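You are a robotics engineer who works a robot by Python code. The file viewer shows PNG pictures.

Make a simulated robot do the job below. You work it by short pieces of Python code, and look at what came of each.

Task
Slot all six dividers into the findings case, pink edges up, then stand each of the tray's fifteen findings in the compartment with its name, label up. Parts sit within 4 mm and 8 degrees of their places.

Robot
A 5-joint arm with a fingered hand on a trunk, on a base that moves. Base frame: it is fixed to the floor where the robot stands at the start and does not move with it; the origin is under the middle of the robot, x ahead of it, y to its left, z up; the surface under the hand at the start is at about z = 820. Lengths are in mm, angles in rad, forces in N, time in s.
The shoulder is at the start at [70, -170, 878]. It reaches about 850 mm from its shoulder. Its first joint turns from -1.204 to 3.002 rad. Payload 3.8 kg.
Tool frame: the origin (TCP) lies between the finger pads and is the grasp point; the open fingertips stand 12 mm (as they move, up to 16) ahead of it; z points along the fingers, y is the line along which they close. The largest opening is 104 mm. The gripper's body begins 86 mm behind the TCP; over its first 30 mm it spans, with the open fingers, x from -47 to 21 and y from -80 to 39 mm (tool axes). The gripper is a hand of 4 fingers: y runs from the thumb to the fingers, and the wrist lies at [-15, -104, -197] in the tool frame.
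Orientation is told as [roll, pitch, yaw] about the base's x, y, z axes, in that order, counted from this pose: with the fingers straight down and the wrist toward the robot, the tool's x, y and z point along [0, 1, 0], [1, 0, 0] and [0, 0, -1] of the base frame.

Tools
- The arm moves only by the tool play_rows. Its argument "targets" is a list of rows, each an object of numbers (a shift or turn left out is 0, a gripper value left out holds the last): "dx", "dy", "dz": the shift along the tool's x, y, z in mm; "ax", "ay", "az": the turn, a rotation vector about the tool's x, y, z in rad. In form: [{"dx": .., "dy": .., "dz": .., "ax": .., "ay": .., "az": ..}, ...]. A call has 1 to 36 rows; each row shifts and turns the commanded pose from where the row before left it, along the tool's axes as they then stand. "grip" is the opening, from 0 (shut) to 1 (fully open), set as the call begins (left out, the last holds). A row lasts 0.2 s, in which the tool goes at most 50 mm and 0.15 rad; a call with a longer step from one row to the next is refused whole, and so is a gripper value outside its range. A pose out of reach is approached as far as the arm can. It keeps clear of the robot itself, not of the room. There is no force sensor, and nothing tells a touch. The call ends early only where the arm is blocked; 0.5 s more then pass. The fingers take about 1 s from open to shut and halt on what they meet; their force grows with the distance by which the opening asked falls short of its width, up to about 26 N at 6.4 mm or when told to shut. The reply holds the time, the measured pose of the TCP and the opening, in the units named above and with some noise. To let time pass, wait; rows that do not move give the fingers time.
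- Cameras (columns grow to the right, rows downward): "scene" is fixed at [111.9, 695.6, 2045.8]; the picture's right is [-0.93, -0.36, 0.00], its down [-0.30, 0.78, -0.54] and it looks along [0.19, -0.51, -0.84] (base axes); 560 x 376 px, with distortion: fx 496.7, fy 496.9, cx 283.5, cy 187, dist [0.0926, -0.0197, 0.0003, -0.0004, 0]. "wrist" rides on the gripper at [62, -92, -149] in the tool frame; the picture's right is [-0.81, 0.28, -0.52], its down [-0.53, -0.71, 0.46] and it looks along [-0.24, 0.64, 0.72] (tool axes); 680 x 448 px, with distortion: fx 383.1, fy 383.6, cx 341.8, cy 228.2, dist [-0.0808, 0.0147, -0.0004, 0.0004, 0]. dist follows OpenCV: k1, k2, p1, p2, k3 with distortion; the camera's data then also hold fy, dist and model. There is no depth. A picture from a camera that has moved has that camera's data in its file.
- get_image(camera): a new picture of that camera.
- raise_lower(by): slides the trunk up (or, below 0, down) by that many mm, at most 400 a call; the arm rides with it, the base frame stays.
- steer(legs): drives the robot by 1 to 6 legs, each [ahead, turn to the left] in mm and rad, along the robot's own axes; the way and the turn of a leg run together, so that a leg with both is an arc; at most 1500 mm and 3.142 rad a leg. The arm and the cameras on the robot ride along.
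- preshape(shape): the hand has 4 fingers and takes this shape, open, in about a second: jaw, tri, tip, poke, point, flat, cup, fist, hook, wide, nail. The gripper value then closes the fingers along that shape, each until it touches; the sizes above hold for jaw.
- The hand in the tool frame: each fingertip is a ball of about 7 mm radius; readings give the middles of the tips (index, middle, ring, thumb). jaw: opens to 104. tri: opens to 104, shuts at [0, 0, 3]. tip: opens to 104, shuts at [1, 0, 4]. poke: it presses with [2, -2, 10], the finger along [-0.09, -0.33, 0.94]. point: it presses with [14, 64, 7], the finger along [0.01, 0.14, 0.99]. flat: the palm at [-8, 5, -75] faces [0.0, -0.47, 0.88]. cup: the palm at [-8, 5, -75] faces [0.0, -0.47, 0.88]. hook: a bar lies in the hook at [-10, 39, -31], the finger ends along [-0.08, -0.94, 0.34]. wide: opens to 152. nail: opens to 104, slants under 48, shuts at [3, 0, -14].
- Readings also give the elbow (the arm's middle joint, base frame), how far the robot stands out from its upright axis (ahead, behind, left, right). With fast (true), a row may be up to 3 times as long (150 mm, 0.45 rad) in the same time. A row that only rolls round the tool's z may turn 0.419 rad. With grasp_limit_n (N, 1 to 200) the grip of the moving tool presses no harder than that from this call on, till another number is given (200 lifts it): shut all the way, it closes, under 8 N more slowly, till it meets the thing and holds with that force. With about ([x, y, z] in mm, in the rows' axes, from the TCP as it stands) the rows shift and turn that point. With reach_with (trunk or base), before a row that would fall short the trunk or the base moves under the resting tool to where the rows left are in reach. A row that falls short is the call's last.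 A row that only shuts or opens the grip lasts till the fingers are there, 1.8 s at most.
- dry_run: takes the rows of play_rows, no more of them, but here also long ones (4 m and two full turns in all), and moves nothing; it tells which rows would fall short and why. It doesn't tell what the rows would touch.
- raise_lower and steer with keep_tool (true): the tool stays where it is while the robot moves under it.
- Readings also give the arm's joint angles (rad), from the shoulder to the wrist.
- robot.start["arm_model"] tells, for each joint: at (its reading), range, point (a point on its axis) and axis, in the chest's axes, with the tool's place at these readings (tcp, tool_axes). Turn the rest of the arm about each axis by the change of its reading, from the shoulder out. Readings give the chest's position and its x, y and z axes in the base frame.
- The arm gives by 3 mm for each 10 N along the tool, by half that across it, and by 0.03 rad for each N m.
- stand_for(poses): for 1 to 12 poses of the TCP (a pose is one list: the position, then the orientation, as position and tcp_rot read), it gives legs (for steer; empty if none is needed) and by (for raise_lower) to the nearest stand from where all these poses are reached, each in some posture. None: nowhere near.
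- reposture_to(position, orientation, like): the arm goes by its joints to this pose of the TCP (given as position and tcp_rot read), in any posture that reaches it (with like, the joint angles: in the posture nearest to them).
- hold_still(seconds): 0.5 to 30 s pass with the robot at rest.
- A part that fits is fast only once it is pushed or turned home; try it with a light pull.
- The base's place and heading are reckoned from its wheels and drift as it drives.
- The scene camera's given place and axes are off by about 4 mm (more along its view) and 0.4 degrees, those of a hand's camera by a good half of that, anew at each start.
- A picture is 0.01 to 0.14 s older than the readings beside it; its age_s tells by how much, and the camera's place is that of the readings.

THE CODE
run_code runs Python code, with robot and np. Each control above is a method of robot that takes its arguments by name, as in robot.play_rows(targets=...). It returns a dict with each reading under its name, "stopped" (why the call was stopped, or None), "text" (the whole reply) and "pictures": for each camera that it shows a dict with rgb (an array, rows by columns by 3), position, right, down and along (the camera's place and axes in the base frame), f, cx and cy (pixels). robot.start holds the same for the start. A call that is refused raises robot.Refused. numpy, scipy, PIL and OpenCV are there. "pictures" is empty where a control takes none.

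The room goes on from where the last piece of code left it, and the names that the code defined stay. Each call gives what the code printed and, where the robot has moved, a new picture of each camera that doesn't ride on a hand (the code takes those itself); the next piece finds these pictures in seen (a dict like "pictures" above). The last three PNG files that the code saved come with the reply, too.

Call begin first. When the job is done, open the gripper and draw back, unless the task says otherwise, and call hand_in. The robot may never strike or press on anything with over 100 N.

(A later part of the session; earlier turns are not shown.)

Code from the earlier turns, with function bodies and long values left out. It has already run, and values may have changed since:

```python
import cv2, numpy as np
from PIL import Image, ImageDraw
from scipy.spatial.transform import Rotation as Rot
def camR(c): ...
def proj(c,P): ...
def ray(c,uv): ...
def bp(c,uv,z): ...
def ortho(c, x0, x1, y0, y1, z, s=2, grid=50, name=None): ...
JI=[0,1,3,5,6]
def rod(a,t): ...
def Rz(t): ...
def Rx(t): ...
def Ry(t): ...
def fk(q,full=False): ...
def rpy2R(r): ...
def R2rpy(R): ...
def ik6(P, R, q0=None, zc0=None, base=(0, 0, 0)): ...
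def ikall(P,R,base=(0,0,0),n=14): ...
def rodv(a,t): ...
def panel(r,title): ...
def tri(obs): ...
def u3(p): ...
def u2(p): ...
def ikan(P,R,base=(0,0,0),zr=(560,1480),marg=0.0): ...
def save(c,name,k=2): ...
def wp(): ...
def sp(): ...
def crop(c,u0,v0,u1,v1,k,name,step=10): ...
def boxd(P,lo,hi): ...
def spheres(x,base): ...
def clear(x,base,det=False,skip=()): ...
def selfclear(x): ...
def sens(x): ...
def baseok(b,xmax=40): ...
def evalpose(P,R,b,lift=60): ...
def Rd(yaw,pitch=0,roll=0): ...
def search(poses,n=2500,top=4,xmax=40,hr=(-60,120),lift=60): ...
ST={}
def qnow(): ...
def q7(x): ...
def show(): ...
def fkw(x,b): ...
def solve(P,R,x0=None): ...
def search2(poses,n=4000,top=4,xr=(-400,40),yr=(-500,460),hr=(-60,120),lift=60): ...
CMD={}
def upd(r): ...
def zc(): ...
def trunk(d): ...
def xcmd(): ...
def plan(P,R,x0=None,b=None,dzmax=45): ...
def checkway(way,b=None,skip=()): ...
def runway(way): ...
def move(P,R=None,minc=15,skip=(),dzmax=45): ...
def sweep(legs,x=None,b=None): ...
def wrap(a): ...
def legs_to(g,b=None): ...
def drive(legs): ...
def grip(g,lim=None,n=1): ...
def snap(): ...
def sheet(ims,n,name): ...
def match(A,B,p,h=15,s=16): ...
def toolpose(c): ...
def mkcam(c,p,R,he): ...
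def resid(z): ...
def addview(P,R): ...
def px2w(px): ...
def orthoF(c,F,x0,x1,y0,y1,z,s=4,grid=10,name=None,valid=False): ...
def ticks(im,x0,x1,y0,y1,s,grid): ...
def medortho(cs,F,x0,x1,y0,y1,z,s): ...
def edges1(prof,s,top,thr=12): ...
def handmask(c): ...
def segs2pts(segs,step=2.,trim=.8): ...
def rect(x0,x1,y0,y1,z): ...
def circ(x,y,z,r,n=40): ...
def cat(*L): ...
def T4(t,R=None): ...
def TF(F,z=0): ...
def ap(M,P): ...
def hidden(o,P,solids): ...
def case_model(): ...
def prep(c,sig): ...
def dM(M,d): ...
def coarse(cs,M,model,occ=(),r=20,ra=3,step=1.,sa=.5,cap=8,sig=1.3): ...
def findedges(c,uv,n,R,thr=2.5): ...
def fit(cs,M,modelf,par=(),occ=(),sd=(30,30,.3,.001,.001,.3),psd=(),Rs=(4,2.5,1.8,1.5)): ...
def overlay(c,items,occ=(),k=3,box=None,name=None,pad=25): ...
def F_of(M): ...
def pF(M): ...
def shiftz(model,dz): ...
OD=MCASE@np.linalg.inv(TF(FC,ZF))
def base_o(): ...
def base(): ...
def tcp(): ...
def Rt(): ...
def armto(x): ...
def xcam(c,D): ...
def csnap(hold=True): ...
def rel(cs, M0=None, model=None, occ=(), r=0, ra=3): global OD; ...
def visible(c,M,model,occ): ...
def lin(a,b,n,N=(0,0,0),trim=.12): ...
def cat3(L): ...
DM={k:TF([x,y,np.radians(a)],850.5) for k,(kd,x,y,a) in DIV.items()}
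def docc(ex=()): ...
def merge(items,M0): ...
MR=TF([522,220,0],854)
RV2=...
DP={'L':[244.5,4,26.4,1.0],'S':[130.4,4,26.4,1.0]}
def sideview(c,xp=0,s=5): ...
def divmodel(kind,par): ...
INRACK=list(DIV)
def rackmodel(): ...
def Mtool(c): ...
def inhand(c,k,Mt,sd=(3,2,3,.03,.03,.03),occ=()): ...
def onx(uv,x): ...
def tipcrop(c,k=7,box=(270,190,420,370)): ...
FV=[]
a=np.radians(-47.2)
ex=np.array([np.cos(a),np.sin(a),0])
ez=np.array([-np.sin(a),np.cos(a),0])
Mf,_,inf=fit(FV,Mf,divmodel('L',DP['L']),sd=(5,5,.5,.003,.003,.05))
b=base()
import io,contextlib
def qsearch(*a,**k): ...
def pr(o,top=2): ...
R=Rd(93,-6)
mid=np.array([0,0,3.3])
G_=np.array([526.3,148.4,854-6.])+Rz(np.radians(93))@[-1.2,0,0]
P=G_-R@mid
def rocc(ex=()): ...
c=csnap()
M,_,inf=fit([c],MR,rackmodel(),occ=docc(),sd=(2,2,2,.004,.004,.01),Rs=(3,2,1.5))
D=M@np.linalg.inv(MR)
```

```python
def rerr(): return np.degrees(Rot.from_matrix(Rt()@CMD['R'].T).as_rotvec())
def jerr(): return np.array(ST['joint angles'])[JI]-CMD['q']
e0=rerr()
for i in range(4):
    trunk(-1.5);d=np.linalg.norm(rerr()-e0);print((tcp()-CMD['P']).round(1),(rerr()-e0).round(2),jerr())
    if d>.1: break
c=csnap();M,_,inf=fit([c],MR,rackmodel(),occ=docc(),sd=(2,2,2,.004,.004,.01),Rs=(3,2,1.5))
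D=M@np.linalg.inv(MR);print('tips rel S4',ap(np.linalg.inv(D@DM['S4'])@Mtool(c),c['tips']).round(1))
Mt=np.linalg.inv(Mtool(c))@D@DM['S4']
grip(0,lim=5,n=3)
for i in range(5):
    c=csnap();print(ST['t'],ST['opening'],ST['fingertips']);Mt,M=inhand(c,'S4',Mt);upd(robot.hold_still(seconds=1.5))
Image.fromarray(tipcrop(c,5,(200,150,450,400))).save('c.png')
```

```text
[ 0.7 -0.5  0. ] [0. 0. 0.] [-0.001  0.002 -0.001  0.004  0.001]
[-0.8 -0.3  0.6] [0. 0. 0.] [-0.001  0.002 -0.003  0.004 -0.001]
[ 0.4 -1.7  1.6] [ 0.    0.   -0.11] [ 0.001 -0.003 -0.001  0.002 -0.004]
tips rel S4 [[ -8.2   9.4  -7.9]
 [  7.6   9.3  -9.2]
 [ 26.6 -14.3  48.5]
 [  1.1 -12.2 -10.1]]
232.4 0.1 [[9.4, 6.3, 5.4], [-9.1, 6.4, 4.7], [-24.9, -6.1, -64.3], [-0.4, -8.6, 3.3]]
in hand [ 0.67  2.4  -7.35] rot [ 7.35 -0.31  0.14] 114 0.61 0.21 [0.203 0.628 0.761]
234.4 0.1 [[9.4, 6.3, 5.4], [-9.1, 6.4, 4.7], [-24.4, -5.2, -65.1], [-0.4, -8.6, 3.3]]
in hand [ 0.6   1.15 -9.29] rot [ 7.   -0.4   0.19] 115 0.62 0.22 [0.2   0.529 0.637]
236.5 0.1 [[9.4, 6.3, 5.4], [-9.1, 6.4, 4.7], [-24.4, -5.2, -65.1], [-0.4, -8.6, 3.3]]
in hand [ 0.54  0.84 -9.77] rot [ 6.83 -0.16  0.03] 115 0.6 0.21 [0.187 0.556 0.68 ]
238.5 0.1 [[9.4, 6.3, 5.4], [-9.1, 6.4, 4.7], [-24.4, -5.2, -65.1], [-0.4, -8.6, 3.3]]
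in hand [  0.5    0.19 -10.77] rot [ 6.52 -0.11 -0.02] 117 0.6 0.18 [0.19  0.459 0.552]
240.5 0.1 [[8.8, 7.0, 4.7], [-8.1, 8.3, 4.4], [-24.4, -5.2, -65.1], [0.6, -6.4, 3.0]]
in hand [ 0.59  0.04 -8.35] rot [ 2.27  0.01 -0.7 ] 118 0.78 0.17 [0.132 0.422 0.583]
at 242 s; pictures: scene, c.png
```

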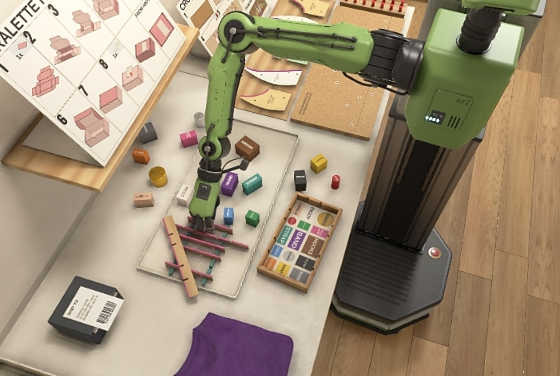

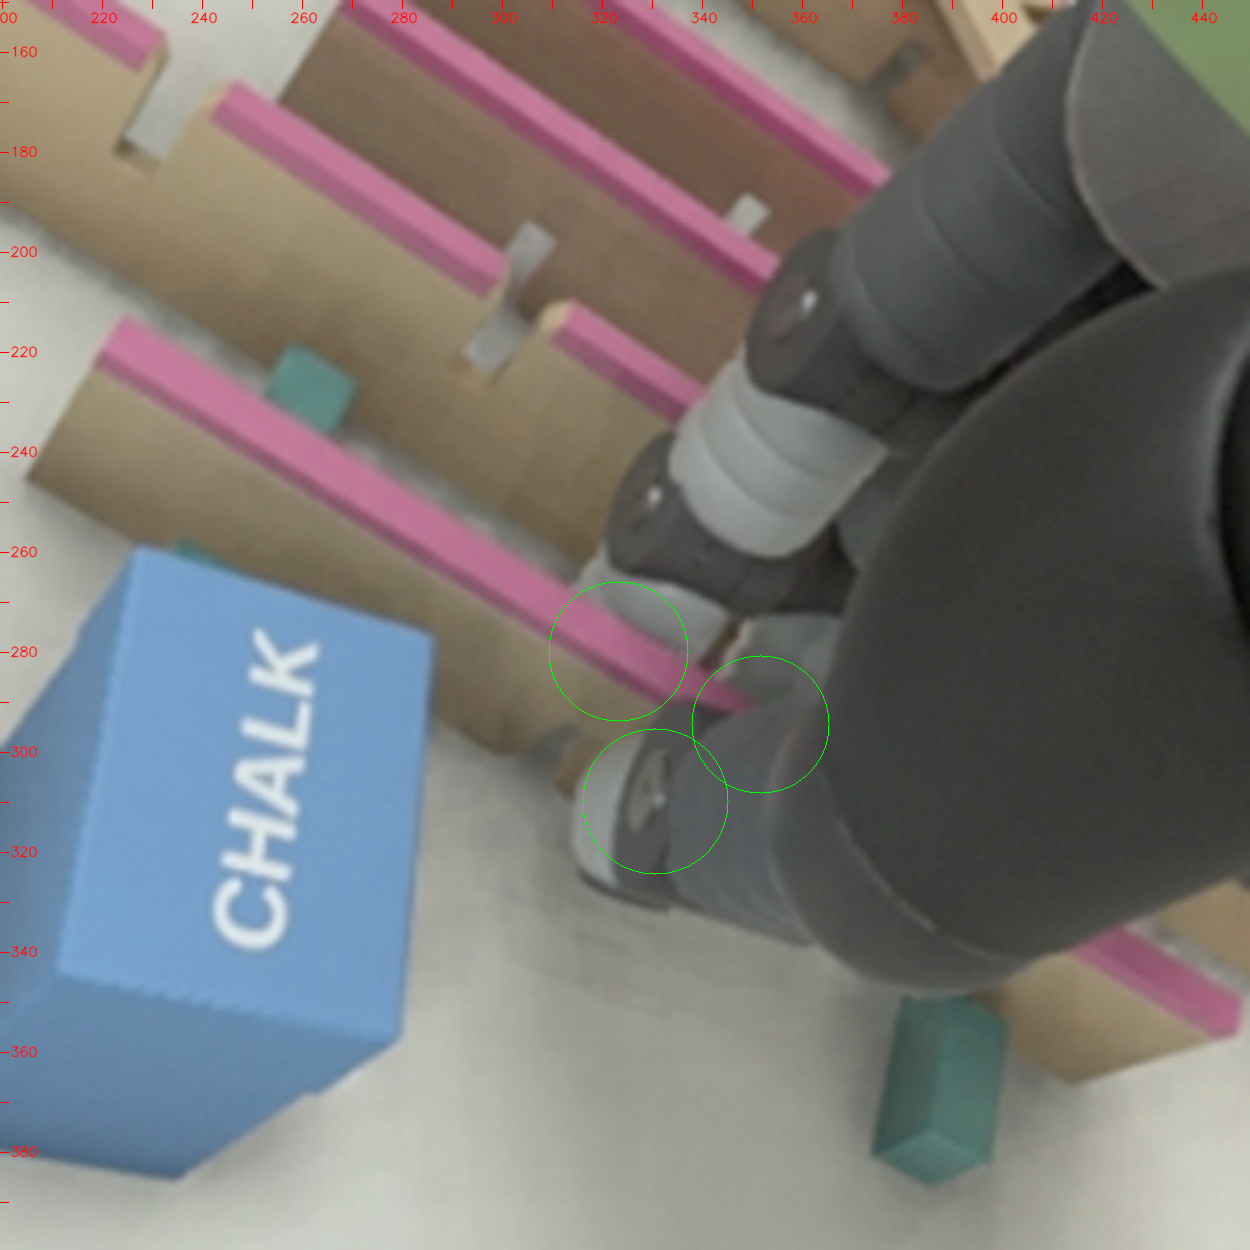

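```python
ims=[]
for g in (.07,.03,.07,.02):
    grip(g,n=3);c=csnap();print(g,ST['t'],ST['opening'],ST['fingertips'],rerr().round(2))
    M,_,inf=fit([c],DM['S4'],divmodel('S',DP['S']),sd=(2,1.5,1,.05,.01,.01),Rs=(4,2.5,1.5));print('   S4',pF(M)-pF(DM['S4']),np.degrees(M[:2,2]).round(1),inf['inl'])
    ims.append(tipcrop(c,4))
    if g<.05:
        upd(robot.hold_still(seconds=6));c=csnap();print('  ',ST['t'],ST['opening'],ST['fingertips']);ims.append(tipcrop(c,4))
sheet(ims,3,'c.png')
```

```text
0.07 244.0 6.1 [[9.1, 11.6, 5.8], [-9.1, 12.7, 5.0], [-24.4, -5.2, -65.1], [0.1, -11.6, 3.2]] [0.13 0.01 0.03]
   S4 [-0.55  0.73  0.58  0.24] [ 0.1 -2. ] 0.81
0.03 245.6 2.7 [[8.7, 8.7, 3.9], [-9.3, 8.7, 5.5], [-25.3, -7.4, -55.0], [1.1, -9.3, 3.2]] [-0.04 -0.    0.03]
   S4 [-1.4  -1.35  0.36 -0.03] [-0.2 -2.6] 0.71
   252.1 3.3 [[8.8, 9.7, 4.0], [-9.5, 9.0, 3.7], [-25.3, -7.4, -55.0], [1.1, -9.3, 3.2]]
0.07 253.7 6.8 [[9.3, 11.3, 4.2], [-8.1, 10.9, 4.9], [-25.3, -7.4, -55.0], [0.1, -10.2, 3.8]] [-0.04 -0.    0.03]
   S4 [-0.43 -0.82  0.41  0.09] [-0.1 -2.2] 0.81
0.02 255.4 6.1 [[7.9, 9.1, 4.4], [-8.0, 9.5, 4.5], [-25.1, -4.7, -63.9], [0.6, -7.0, 1.6]] [0.07 0.   0.03]
   S4 [-0.62 -0.57  0.05  0.14] [-0.3 -2.2] 0.74
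   261.9 5.2 [[8.7, 8.7, 4.6], [-8.8, 9.0, 4.5], [-25.1, -4.7, -63.9], [0.6, -7.0, 1.6]]
at 262 s; pictures: scene, c.png
```

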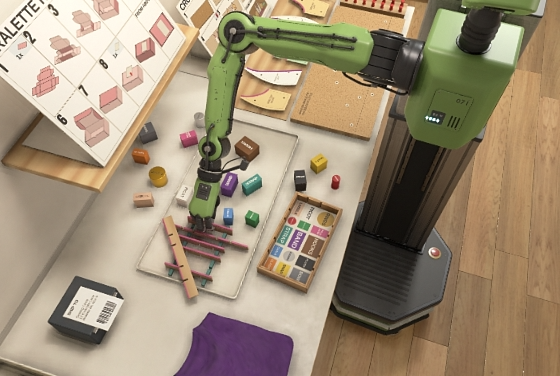

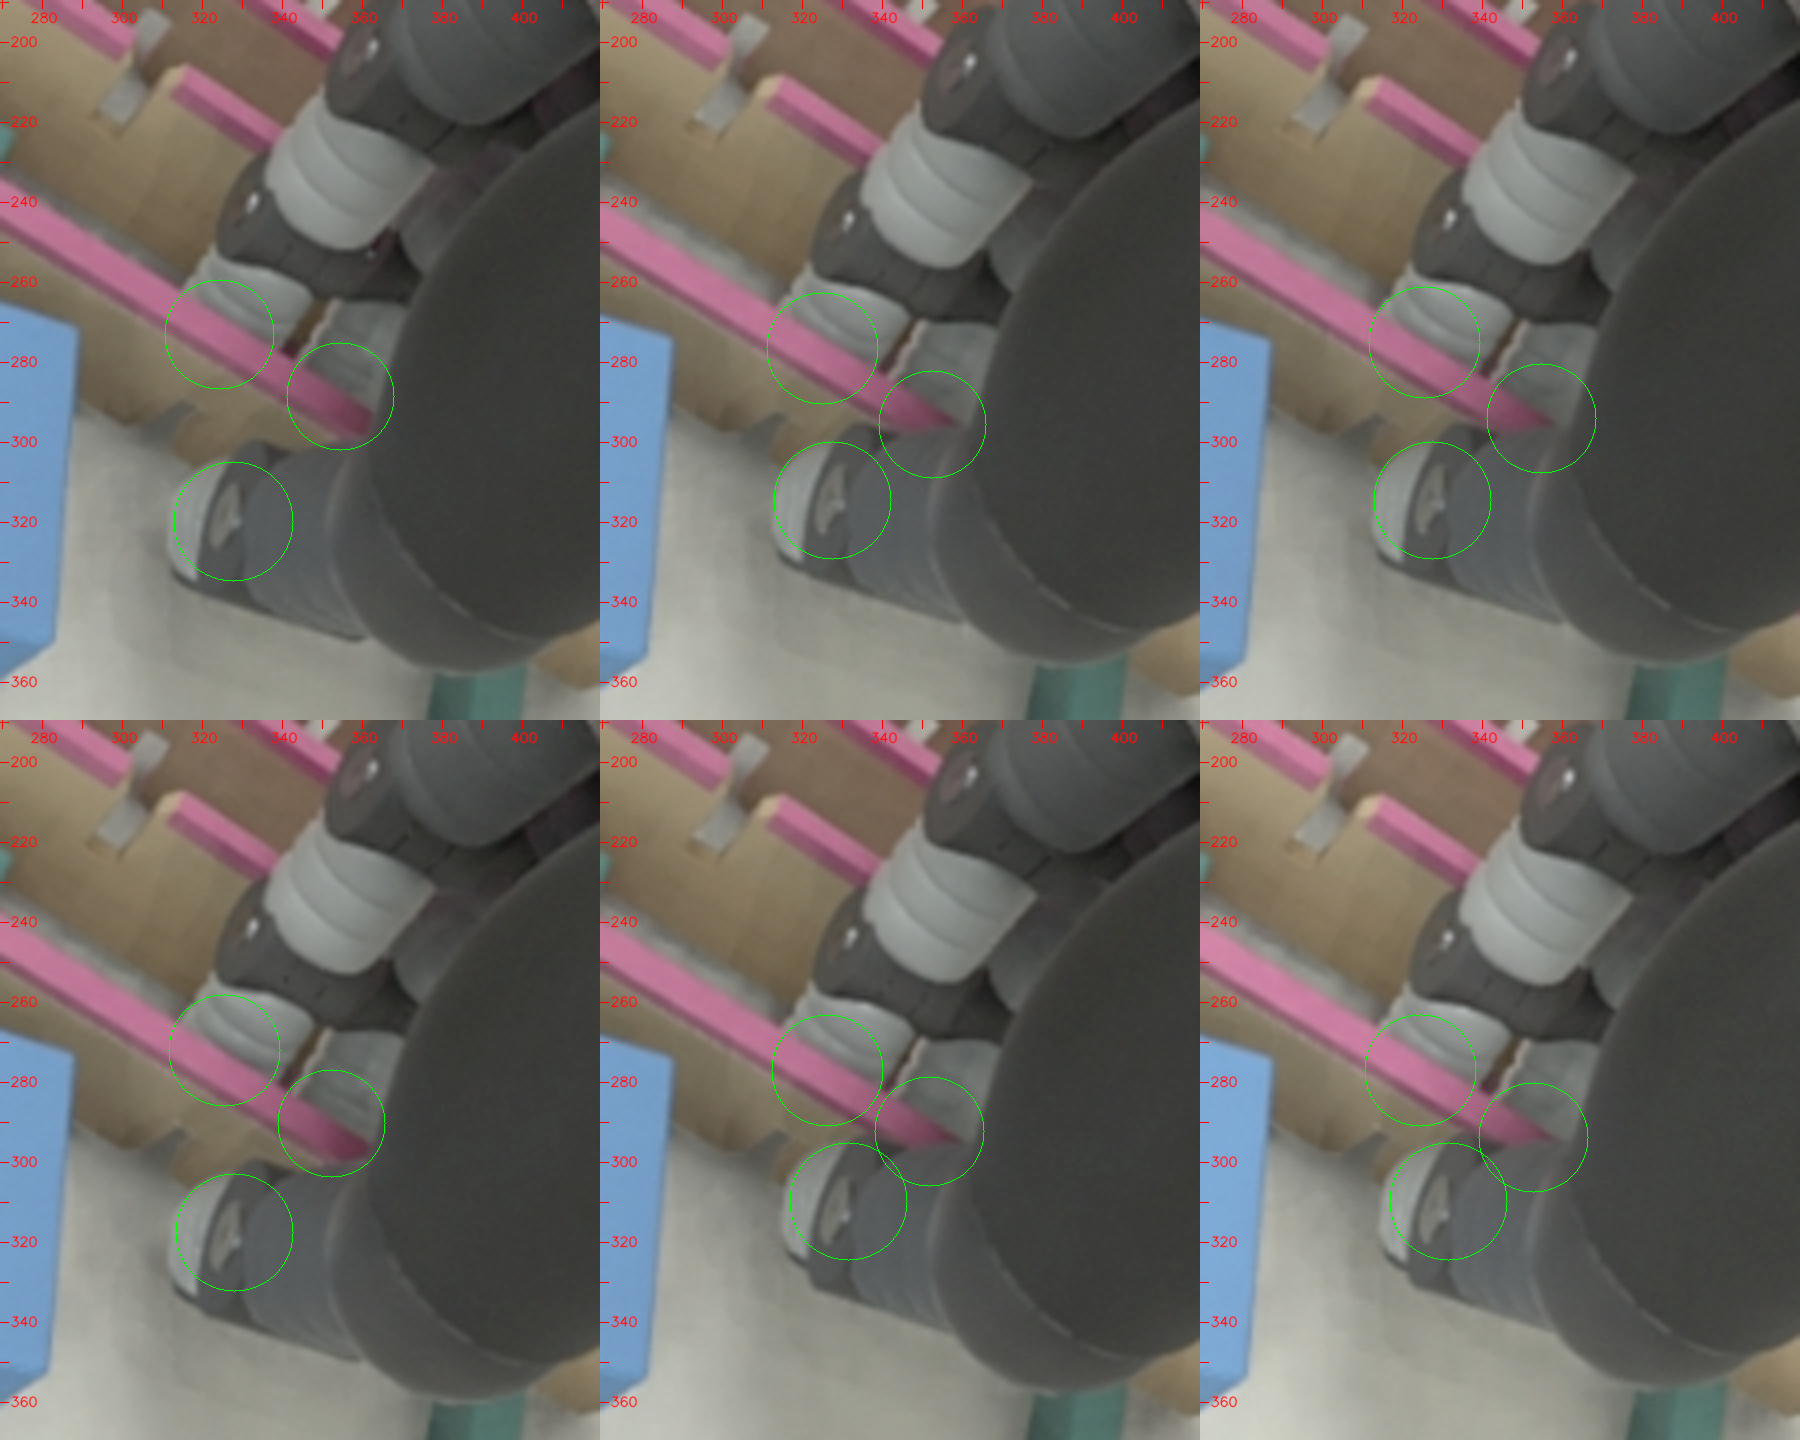

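```python
def dcrop(c,box=(170,170,480,400),k=2): return cv2.resize(c['rgb'][box[1]:box[3],box[0]:box[2]],None,fx=k,fy=k,interpolation=cv2.INTER_CUBIC)
Mt=np.linalg.inv(Mtool(c))@M;ims=[dcrop(c)]
SDH=(2,1,2,.1,.03,.03)
trunk(3)
for i in range(3):
    c=csnap();print(ST['t'],ST['opening'],ST['fingertips']);Mt,M=inhand(c,'S4',Mt,SDH);ims.append(dcrop(c));upd(robot.hold_still(seconds=3))
sheet(ims,2,'c.png')
overlay(c,[(M,divmodel('S',DP['S']))],k=5,name='c1.png');
```

```text
263.1 4.8 [[8.7, 8.7, 4.6], [-8.3, 8.3, 2.5], [-25.1, -4.7, -63.9], [-0.2, -9.0, 2.1]]
in hand [ 0.77 -0.27 -7.23] rot [-4.04 -1.96  0.4 ] 104 0.88 0.1 [0.154 0.336 0.406]
266.6 3.9 [[8.0, 7.7, 4.2], [-9.3, 9.3, 4.7], [-24.9, -5.5, -61.3], [0.0, -7.9, 2.6]]
in hand [ 0.36 -0.58 -7.3 ] rot [-4.04 -0.53  0.19] 119 0.87 0.14 [0.135 0.313 0.377]
270.1 3.5 [[8.0, 7.7, 4.2], [-8.6, 7.8, 4.2], [-24.8, -4.9, -64.0], [-0.7, -8.2, 1.6]]
in hand [ 0.42 -0.13 -7.5 ] rot [-2.25 -0.44  0.06] 116 0.9 0.13 [0.132 0.319 0.381]
at 273 s; pictures: scene, c.png, c1.png
```

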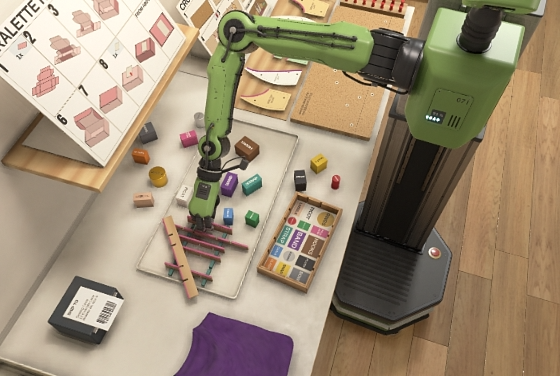

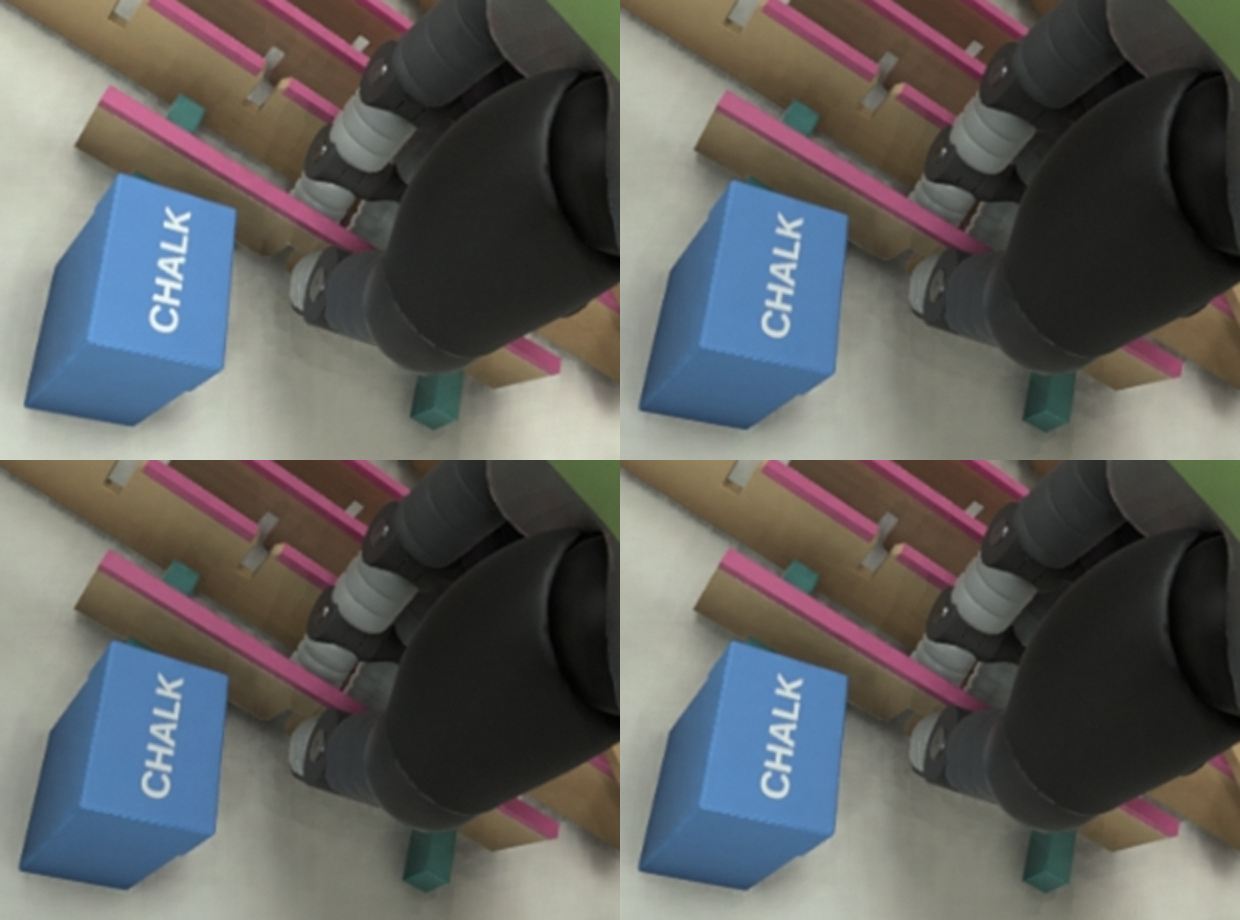

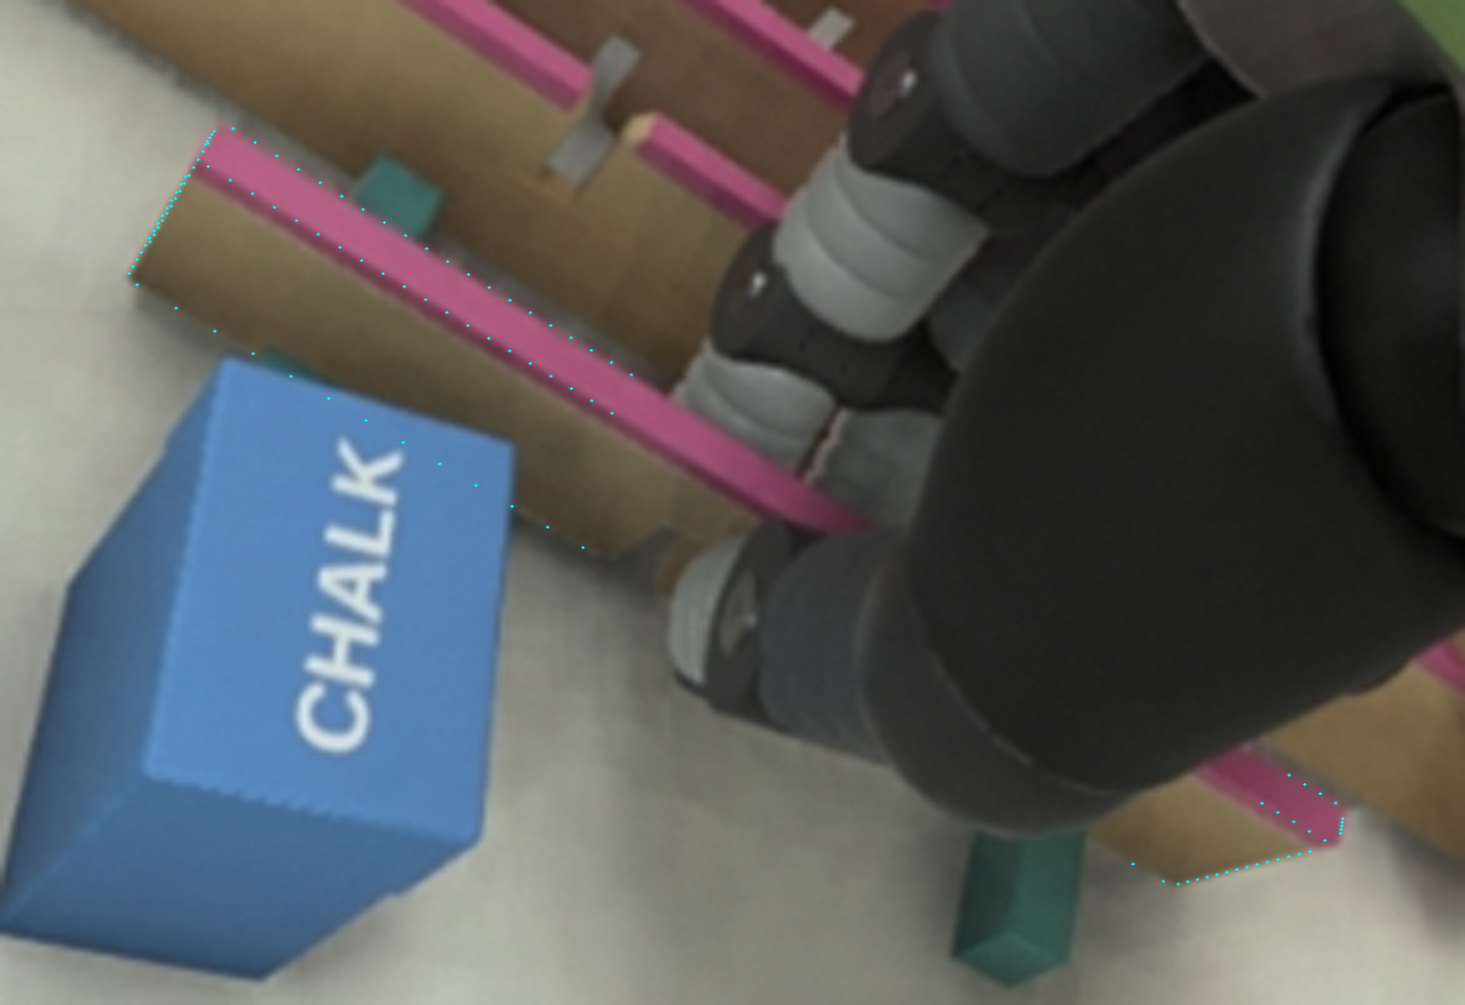

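```python
trunk(9);ims=[]
for i in range(10):
    c=csnap();print(ST['t'],ST['opening'],ST['fingertips']);Mt,M=inhand(c,'S4',Mt,SDH)
    if i%3==0: ims.append(dcrop(c))
    if abs(Mt[1,0])>.05 or Mt[2,3]>-4: print('drift');break
    upd(robot.hold_still(seconds=1 if i<3 else 3))
sheet(ims,2,'c.png')
```

```text
274.5 3.5 [[8.0, 7.7, 4.2], [-8.6, 7.8, 4.2], [-24.8, -4.9, -64.0], [-0.2, -7.8, 1.7]]
in hand [ 0.47 -0.51 -7.52] rot [-0.4  -0.42  0.45] 119 0.75 0.17 [0.142 0.343 0.41 ]
276.0 3.5 [[8.0, 7.7, 4.2], [-8.6, 7.8, 4.2], [-24.8, -4.9, -64.0], [-0.2, -7.8, 1.7]]
in hand [ 0.48 -0.55 -7.62] rot [-0.38 -0.43  0.43] 119 0.74 0.19 [0.143 0.342 0.407]
277.5 4.9 [[9.4, 8.3, 3.1], [-8.2, 8.7, 4.5], [-24.8, -4.9, -64.0], [0.2, -8.7, 2.6]]
in hand [ 0.44  0.57 -8.08] rot [ 3.7  -0.8   0.22] 117 0.94 0.17 [0.138 0.33  0.385]
279.0 4.9 [[9.4, 8.3, 3.1], [-8.2, 8.7, 4.5], [-24.8, -4.9, -64.0], [0.2, -8.7, 2.6]]
in hand [ 0.48  0.75 -7.88] rot [ 3.88 -0.95  0.24] 117 0.95 0.17 [0.138 0.33  0.386]
282.5 4.9 [[9.4, 8.3, 3.1], [-8.2, 8.7, 4.5], [-24.8, -4.9, -64.0], [0.2, -8.7, 2.6]]
in hand [ 0.49  0.83 -7.78] rot [ 3.95 -1.04  0.29] 117 0.96 0.16 [0.139 0.329 0.386]
286.0 3.1 [[8.7, 6.3, 4.3], [-8.2, 8.7, 4.5], [-24.8, -4.9, -64.0], [0.2, -8.7, 2.6]]
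in hand [ 0.55  0.31 -7.32] rot [ 2.7  -1.72 -1.18] 117 0.92 0.14 [0.138 0.32  0.389]
289.5 1.7 [[8.7, 8.2, 4.3], [-8.2, 8.7, 4.5], [-24.9, -5.4, -59.4], [-0.2, -8.8, 2.8]]
in hand [ 0.4   0.55 -6.35] rot [ 4.77 -0.47 -0.04] 117 0.91 0.13 [0.133 0.325 0.386]
293.0 1.3 [[7.8, 7.8, 3.1], [-8.2, 8.7, 4.5], [-24.8, -6.0, -56.9], [-0.2, -8.8, 2.8]]
in hand [ 0.59  0.05 -6.11] rot [ 2.59 -1.88  1.06] 105 0.92 0.1 [0.156 0.34  0.404]
296.6 1.3 [[7.8, 7.8, 3.1], [-8.2, 8.7, 4.5], [-24.8, -6.0, -56.9], [-0.2, -8.8, 2.8]]
in hand [ 0.63  0.1  -6.03] rot [ 2.55 -1.99  1.13] 105 0.93 0.1 [0.157 0.339 0.402]
300.1 1.3 [[7.8, 7.8, 3.1], [-8.2, 8.7, 4.5], [-24.8, -6.0, -56.9], [-0.2, -8.8, 2.8]]
in hand [ 0.63  0.11 -6.03] rot [ 2.54 -2.    1.13] 105 0.92 0.1 [0.156 0.339 0.402]
at 303 s; pictures: scene, c.png
```

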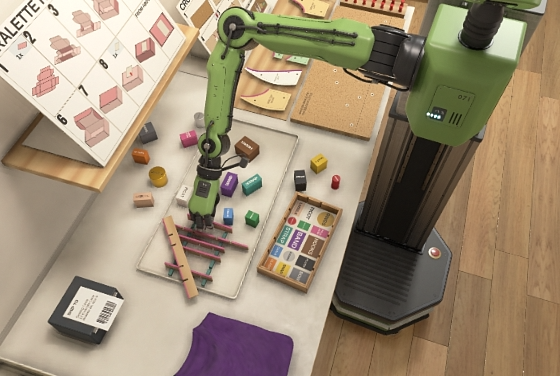

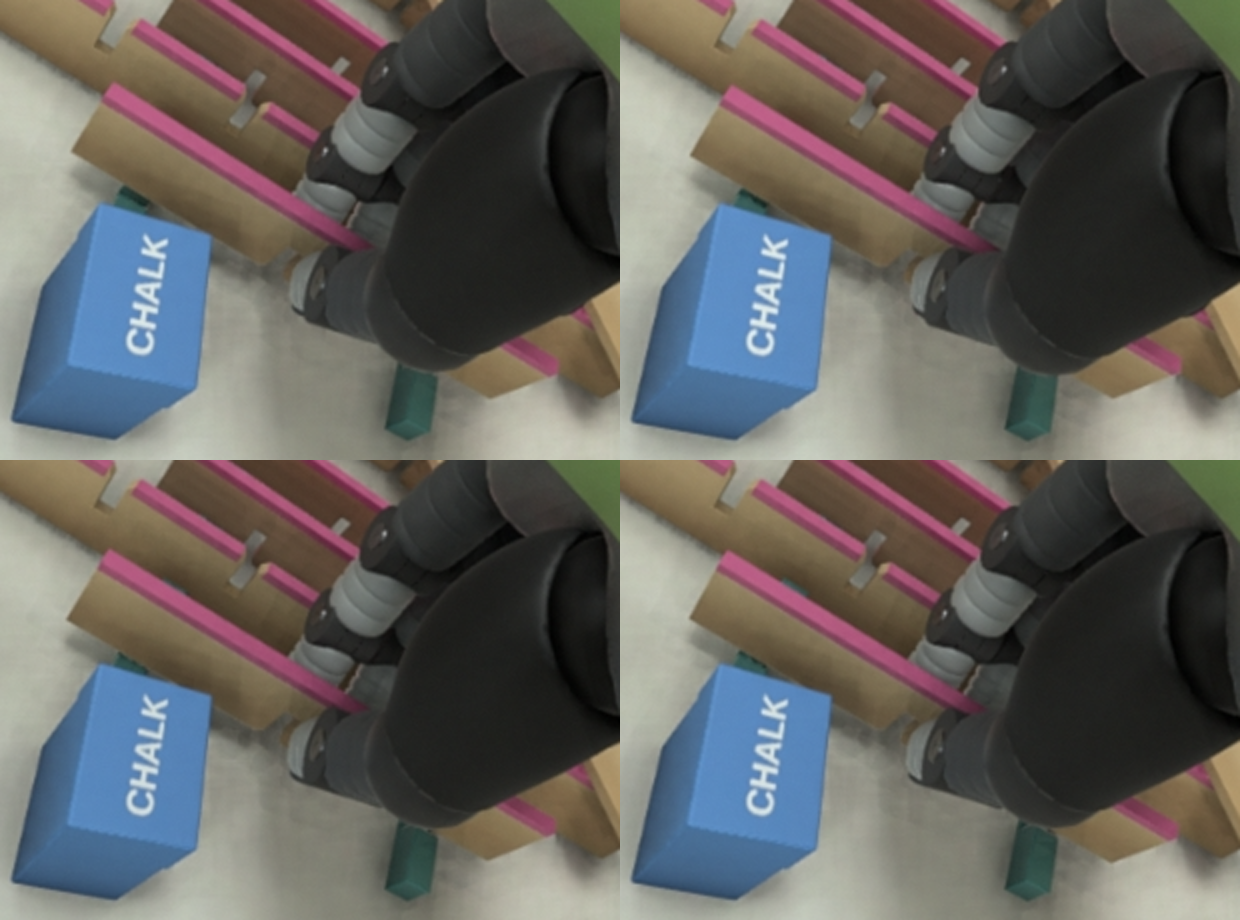

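```python
def Mcmd(): return T4(CMD['P'],CMD['R'])
def moveM(M,**k): move(M[:3,3],M[:3,:3],**k)
H={}
def dsolid(k,M): return (M,*divmodel(k[0],DP[k[0]])[2][0])
def dmeasure(k,M0,model,occ,r=0,quiet=False):
    c=csnap();Mt,M=inhand(c,k,H['Mt'],SDH);H['Mt']=Mt
    c=rel([c],M0,model,list(occ)+[dsolid(k,M)],r=r)[0]
    return c,Mtool(c)@Mt
def derr(M,Mg):
    E=np.linalg.inv(Mg)@M;rv=np.degrees(Rot.from_matrix(E[:3,:3]).as_rotvec());bc=ap(E,[0,0,-26.4])[0]+[0,0,26.4]
    return bc,rv
def dcorrect(c,M,Mg,h,tilt=True,gain=1.):
    bc,rv=derr(M,Mg);piv=ap(M,[0,0,-26.4])[0]
    rv=rv.copy()
    if not tilt: rv[0]=0
    dR=Rot.from_rotvec(-Mg[:3,:3]@np.radians(rv)*gain).as_matrix();dt=Mg[:3,:3]@(np.array([0,0,h])-bc)*gain
    move(piv+dR@(CMD['P']-piv)+dt,dR@CMD['R'])
def dalign(k,Mg,h,M0,model,occ,n=5,tol=.3,r=0):
    for i in range(n):
        c,M=dmeasure(k,M0,model,occ,r=r if i==0 else 0);bc,rv=derr(M,Mg);L=DP[k[0]][0]/2
        ey=abs(bc[1])+abs(np.radians(rv[2]))*L
        print(' err',bc.round(2),'rot',rv.round(2),'worst y %.2f'%ey,'open',ST['opening'])
        if abs(bc[0])<tol and ey<tol*2.5 and abs(bc[2]-h)<1.2 and abs(rv[1])*L/57<1.2 and abs(rv[0])<3: break
        if i<n-1: dcorrect(c,M,Mg,h,tilt=abs(rv[0])>2)
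    return c,M
H['Mt']=Mt;INRACK.remove('S4')
Mg=TF([526.3,148.4,np.radians(3.05)],854)
c,M=dalign('S4',Mg,9,MR,rackmodel(),docc(['S4']))
overlay(c,[(M,divmodel('S',DP['S'])),(MR,rackmodel())],docc(['S4'])+[dsolid('S4',M)],k=3,name='c1.png');
```

```text
in hand [ 0.64  0.09 -6.06] rot [ 2.53 -2.01  1.13] 105 0.93 0.11 [0.157 0.34  0.404]
rel [-0.16  1.39 -0.29 -0.22] score 0.00 228 0.86 0.21
 err [ 0.17 -1.54 10.69] rot [ 3.37 -1.94 -1.03] worst y 2.71 open 1.3
in hand [ 0.59  0.21 -5.89] rot [ 3.48 -1.92  1.06] 105 0.96 0.12 [0.183 0.324 0.436]
rel [-0.34  0.65 -0.97  0.07] score 0.00 257 0.69 0.25
 err [ 0.49 -1.19  9.66] rot [-0.96 -0.06 -0.04] worst y 1.23 open 1.3
in hand [ 0.59  0.25 -5.8 ] rot [ 3.44 -1.92  1.1 ] 105 0.96 0.11 [0.176 0.32  0.432]
rel [-0.2   0.29 -0.07  0.04] score 0.00 427 0.69 0.31
 err [-0.43 -0.47  8.84] rot [-1.    0.02 -0.14] worst y 0.62 open 1.3
in hand [ 0.6   0.26 -5.75] rot [ 3.43 -1.93  1.12] 105 0.98 0.1 [0.173 0.321 0.432]
rel [ 0.68 -0.79  0.13  0.17] score 0.00 385 0.68 0.47
 err [-0.24  1.06  9.24] rot [-0.97  0.07 -0.42] worst y 1.54 open 1.3
in hand [ 0.59  0.25 -5.82] rot [ 3.49 -1.93  1.08] 105 0.97 0.11 [0.177 0.321 0.432]
rel [-0.87 -0.25  0.17 -0.03] score 0.00 431 0.68 0.48
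 err [0.58 0.2  9.16] rot [-1.01 -0.    0.24] worst y 0.46 open 1.3
at 311 s; pictures: scene, c1.png
```

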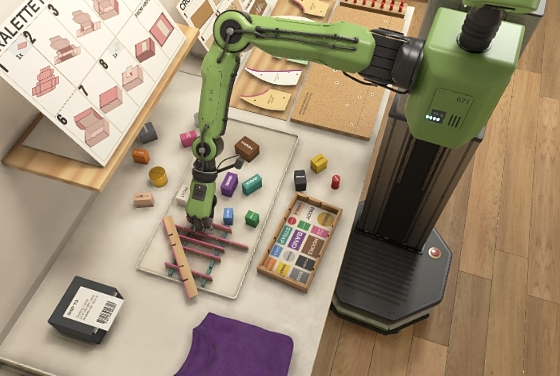

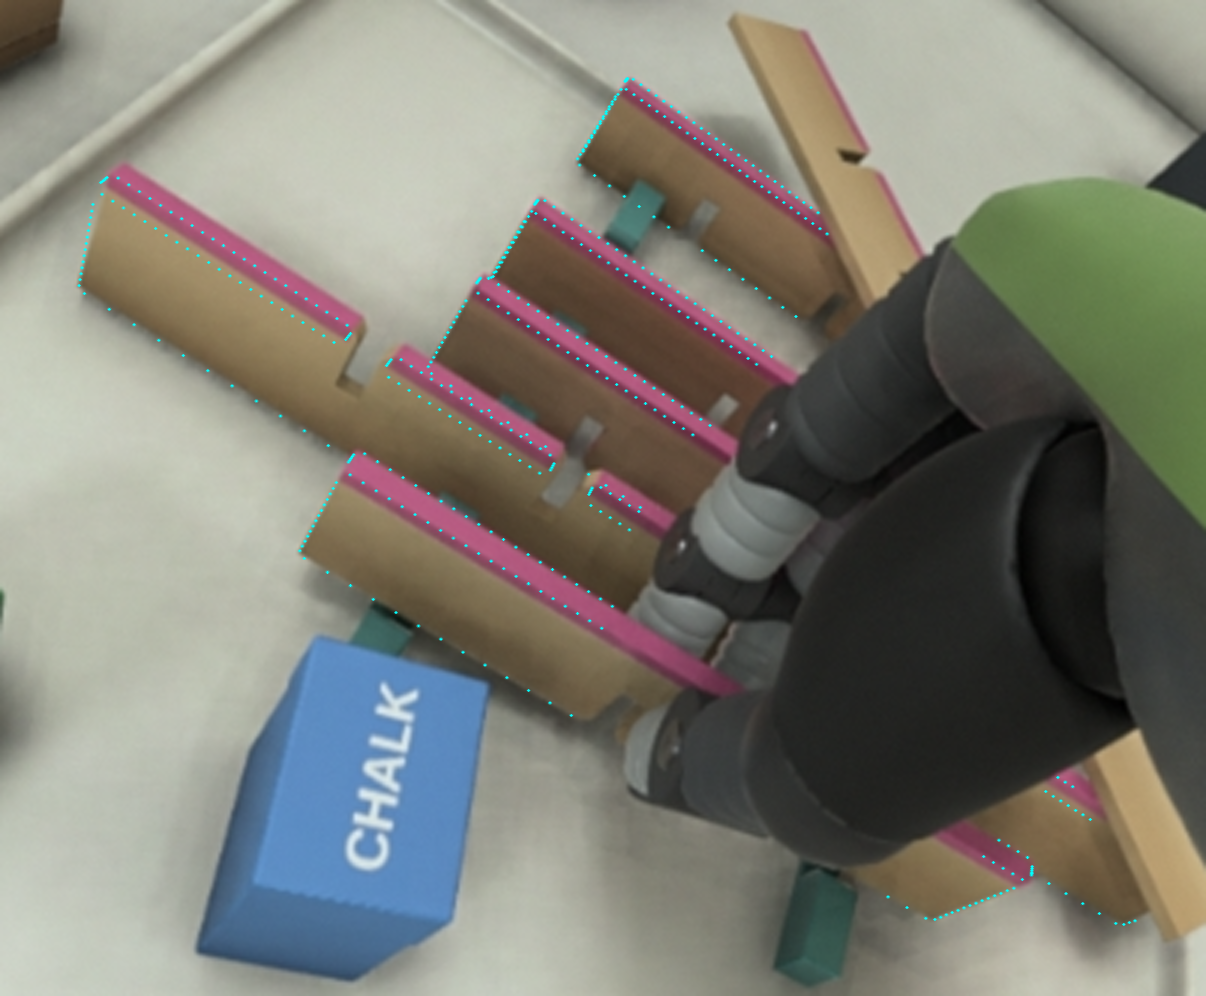

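```python
INRACK.remove('L2');c=rel([c],MR,rackmodel(),docc(['S4'])+[dsolid('S4',M)])[0]
def tiltM(M,a): return M@T4([0,0,-26.4])@T4([0,0,0],Rx(np.radians(a)))@T4([0,0,26.4])
best=None
for a in (-8,-4,0,4,8):
    Mk,_,inf=fit([c],tiltM(DM['L2'],a),divmodel('L',DP['L']),occ=docc(['L2','S4'])+[dsolid('S4',M)],sd=(1,1,.5,.05,.004,.005),Rs=(3,2,1.5))
    if best is None or inf['inl']>best[0]: best=(inf['inl'],Mk)
print(best[0],derr(best[1],DM['L2']));DM['L2']=best[1];INRACK.append('L2')
c,M=dalign('S4',Mg,8,MR,rackmodel(),docc(['S4']),tol=.4)
ims=[dcrop(c,k=3,box=(190,190,460,400))]
e0=rerr()
for d in (-3,-2,-2):
    trunk(d);c,M=dmeasure('S4',MR,rackmodel(),docc(['S4']));print(derr(M,Mg),(rerr()-e0).round(2));ims.append(dcrop(c,k=3,box=(190,190,460,400)))
sheet(ims,2,'c.png')
```

```text
rel [-0.23  1.18 -0.84 -0.33] score 0.00 176 0.99 0.24
0.95 (array([-0.482,  1.481,  0.589]), array([9.525, 0.069, 0.478]))
in hand [ 0.58  0.23 -5.85] rot [ 3.44 -1.9   1.07] 105 0.97 0.11 [0.177 0.319 0.431]
rel [ 0.04  0.04 -0.45 -0.06] score 0.00 287 0.91 0.24
 err [ 1.22 -1.05  9.19] rot [-0.96  0.03  0.64] worst y 1.77 open 1.3
in hand [ 0.6   0.24 -5.81] rot [ 3.38 -1.94  1.11] 105 0.97 0.1 [0.177 0.318 0.432]
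rel [ 0.72  1.27 -1.16 -0.3 ] score 0.00 122 0.93 0.2
 err [ 0.63 -1.15  8.14] rot [-0.94  0.09  0.31] worst y 1.51 open 1.3
in hand [ 0.6   0.21 -5.92] rot [ 3.45 -1.98  1.11] 105 0.96 0.12 [0.176 0.317 0.431]
rel [ 0.38 -1.37 -0.27  0.33] score 0.00 356 0.51 0.25
Traceback (most recent call last):
  File "code44", line 9, in <module>
    c,M=dalign('S4',Mg,8,MR,rackmodel(),docc(['S4']),tol=.4)
        ~~~~~~^^^^^^^^^^^^^^^^^^^^^^^^^^^^^^^^^^^^^^^^^^^^^^
  File "code43", line 21, in dalign
    c,M=dmeasure(k,M0,model,occ,r=r if i==0 else 0);bc,rv=derr(M,Mg);L=DP[k[0]][0]/2
        ~~~~~~~~^^^^^^^^^^^^^^^^^^^^^^^^^^^^^^^^^^^
  File "code43", line 8, in dmeasure
    c=rel([c],M0,model,list(occ)+[dsolid(k,M)],r=r)[0]
      ~~~^^^^^^^^^^^^^^^^^^^^^^^^^^^^^^^^^^^^^^^^^^
  File "code26", line 37, in rel
    if inf['inl']<.55 or inf['n']<60: raise RuntimeError('bad fit')
                                      ^^^^^^^^^^^^^^^^^^^^^^^^^^^^^
RuntimeError: bad fit
at 314 s; pictures: scene
```

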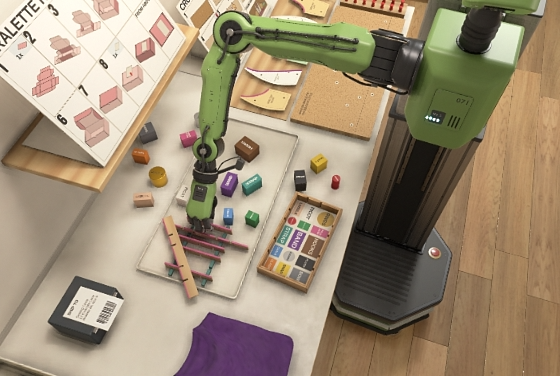

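```python
def merge(items,M0):
    Mi=np.linalg.inv(M0);P=[];T=[];N=[];S=[]
    for M,m in items:
        A=Mi@M;P.append(ap(A,m[0]));T.append(m[1]@A[:3,:3].T);N.append((m[3] if len(m)>3 else 0*m[0])@A[:3,:3].T)
        S+=[(A,*s) if len(s)==3 else (A@s[0],*s[1:]) for s in m[2]]
    return np.vstack(P),np.vstack(T),S,np.vstack(N)
def visible(c,M,model,occ):
    P,T,sol=model[:3];Pw=ap(M,P);uv=proj(c,Pw);H_,W=c['rgb'].shape[:2]
    ok=(uv[:,0]>3)&(uv[:,0]<W-4)&(uv[:,1]>3)&(uv[:,1]<H_-4)
    if 'hm' not in c: c['hm']=handmask(c)
    ok[ok]=~c['hm'][uv[ok,1].round().astype(int),uv[ok,0].round().astype(int)]
    if ok.any(): ok[ok]=~hidden(np.array(c['position']),Pw[ok],[(M,*s) if len(s)==3 else (M@s[0],*s[1:]) for s in sol]+list(occ))
    if len(model)>3: ok&=((model[3]@M[:3,:3].T)*(c['position']-Pw)).sum(1)<=0
    t=proj(c,Pw+.1*T@M[:3,:3].T)-uv;t/=np.linalg.norm(t,axis=1,keepdims=True)+1e-12
    return ok,uv,np.c_[-t[:,1],t[:,0]]
INRACK=['S1','S2','S3']
def rocc(ex=()): return docc(list(ex)+INRACK)
for i in range(2):
    c,M=dmeasure('S4',MR,rackmodel(),rocc(['S4']));print(derr(M,Mg))
overlay(c,[(M,divmodel('S',DP['S'])),(MR,rackmodel())],rocc(['S4'])+[dsolid('S4',M)],k=4,box=(160,120,480,420),name='c1.png');
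crop(RV2[3],60,280,330,448,5,'c2.png');
print(OD)
```

```text
in hand [ 0.58  0.24 -5.83] rot [ 3.48 -1.95  1.12] 105 0.96 0.1 [0.175 0.318 0.432]
rel [-0.23  2.87 -0.9   0.27] score 0.00 277 0.63 0.29
(array([-0.326, -3.145,  7.136]), array([-1.1  , -0.009, -0.003]))
in hand [ 0.59  0.23 -5.87] rot [ 3.49 -1.96  1.12] 105 0.96 0.11 [0.175 0.319 0.432]
rel [ 0.02 -0.27 -0.76 -0.01] score 0.00 267 0.64 0.3
(array([-0.319, -2.927,  7.142]), array([-1.114, -0.025,  0.011]))
[[ 1.     0.018  0.    10.568]
 [-0.018  1.     0.    -6.322]
 [ 0.     0.     1.     0.   ]
 [ 0.     0.     0.     1.   ]]
at 315 s; pictures: scene, c1.png, c2.png
```

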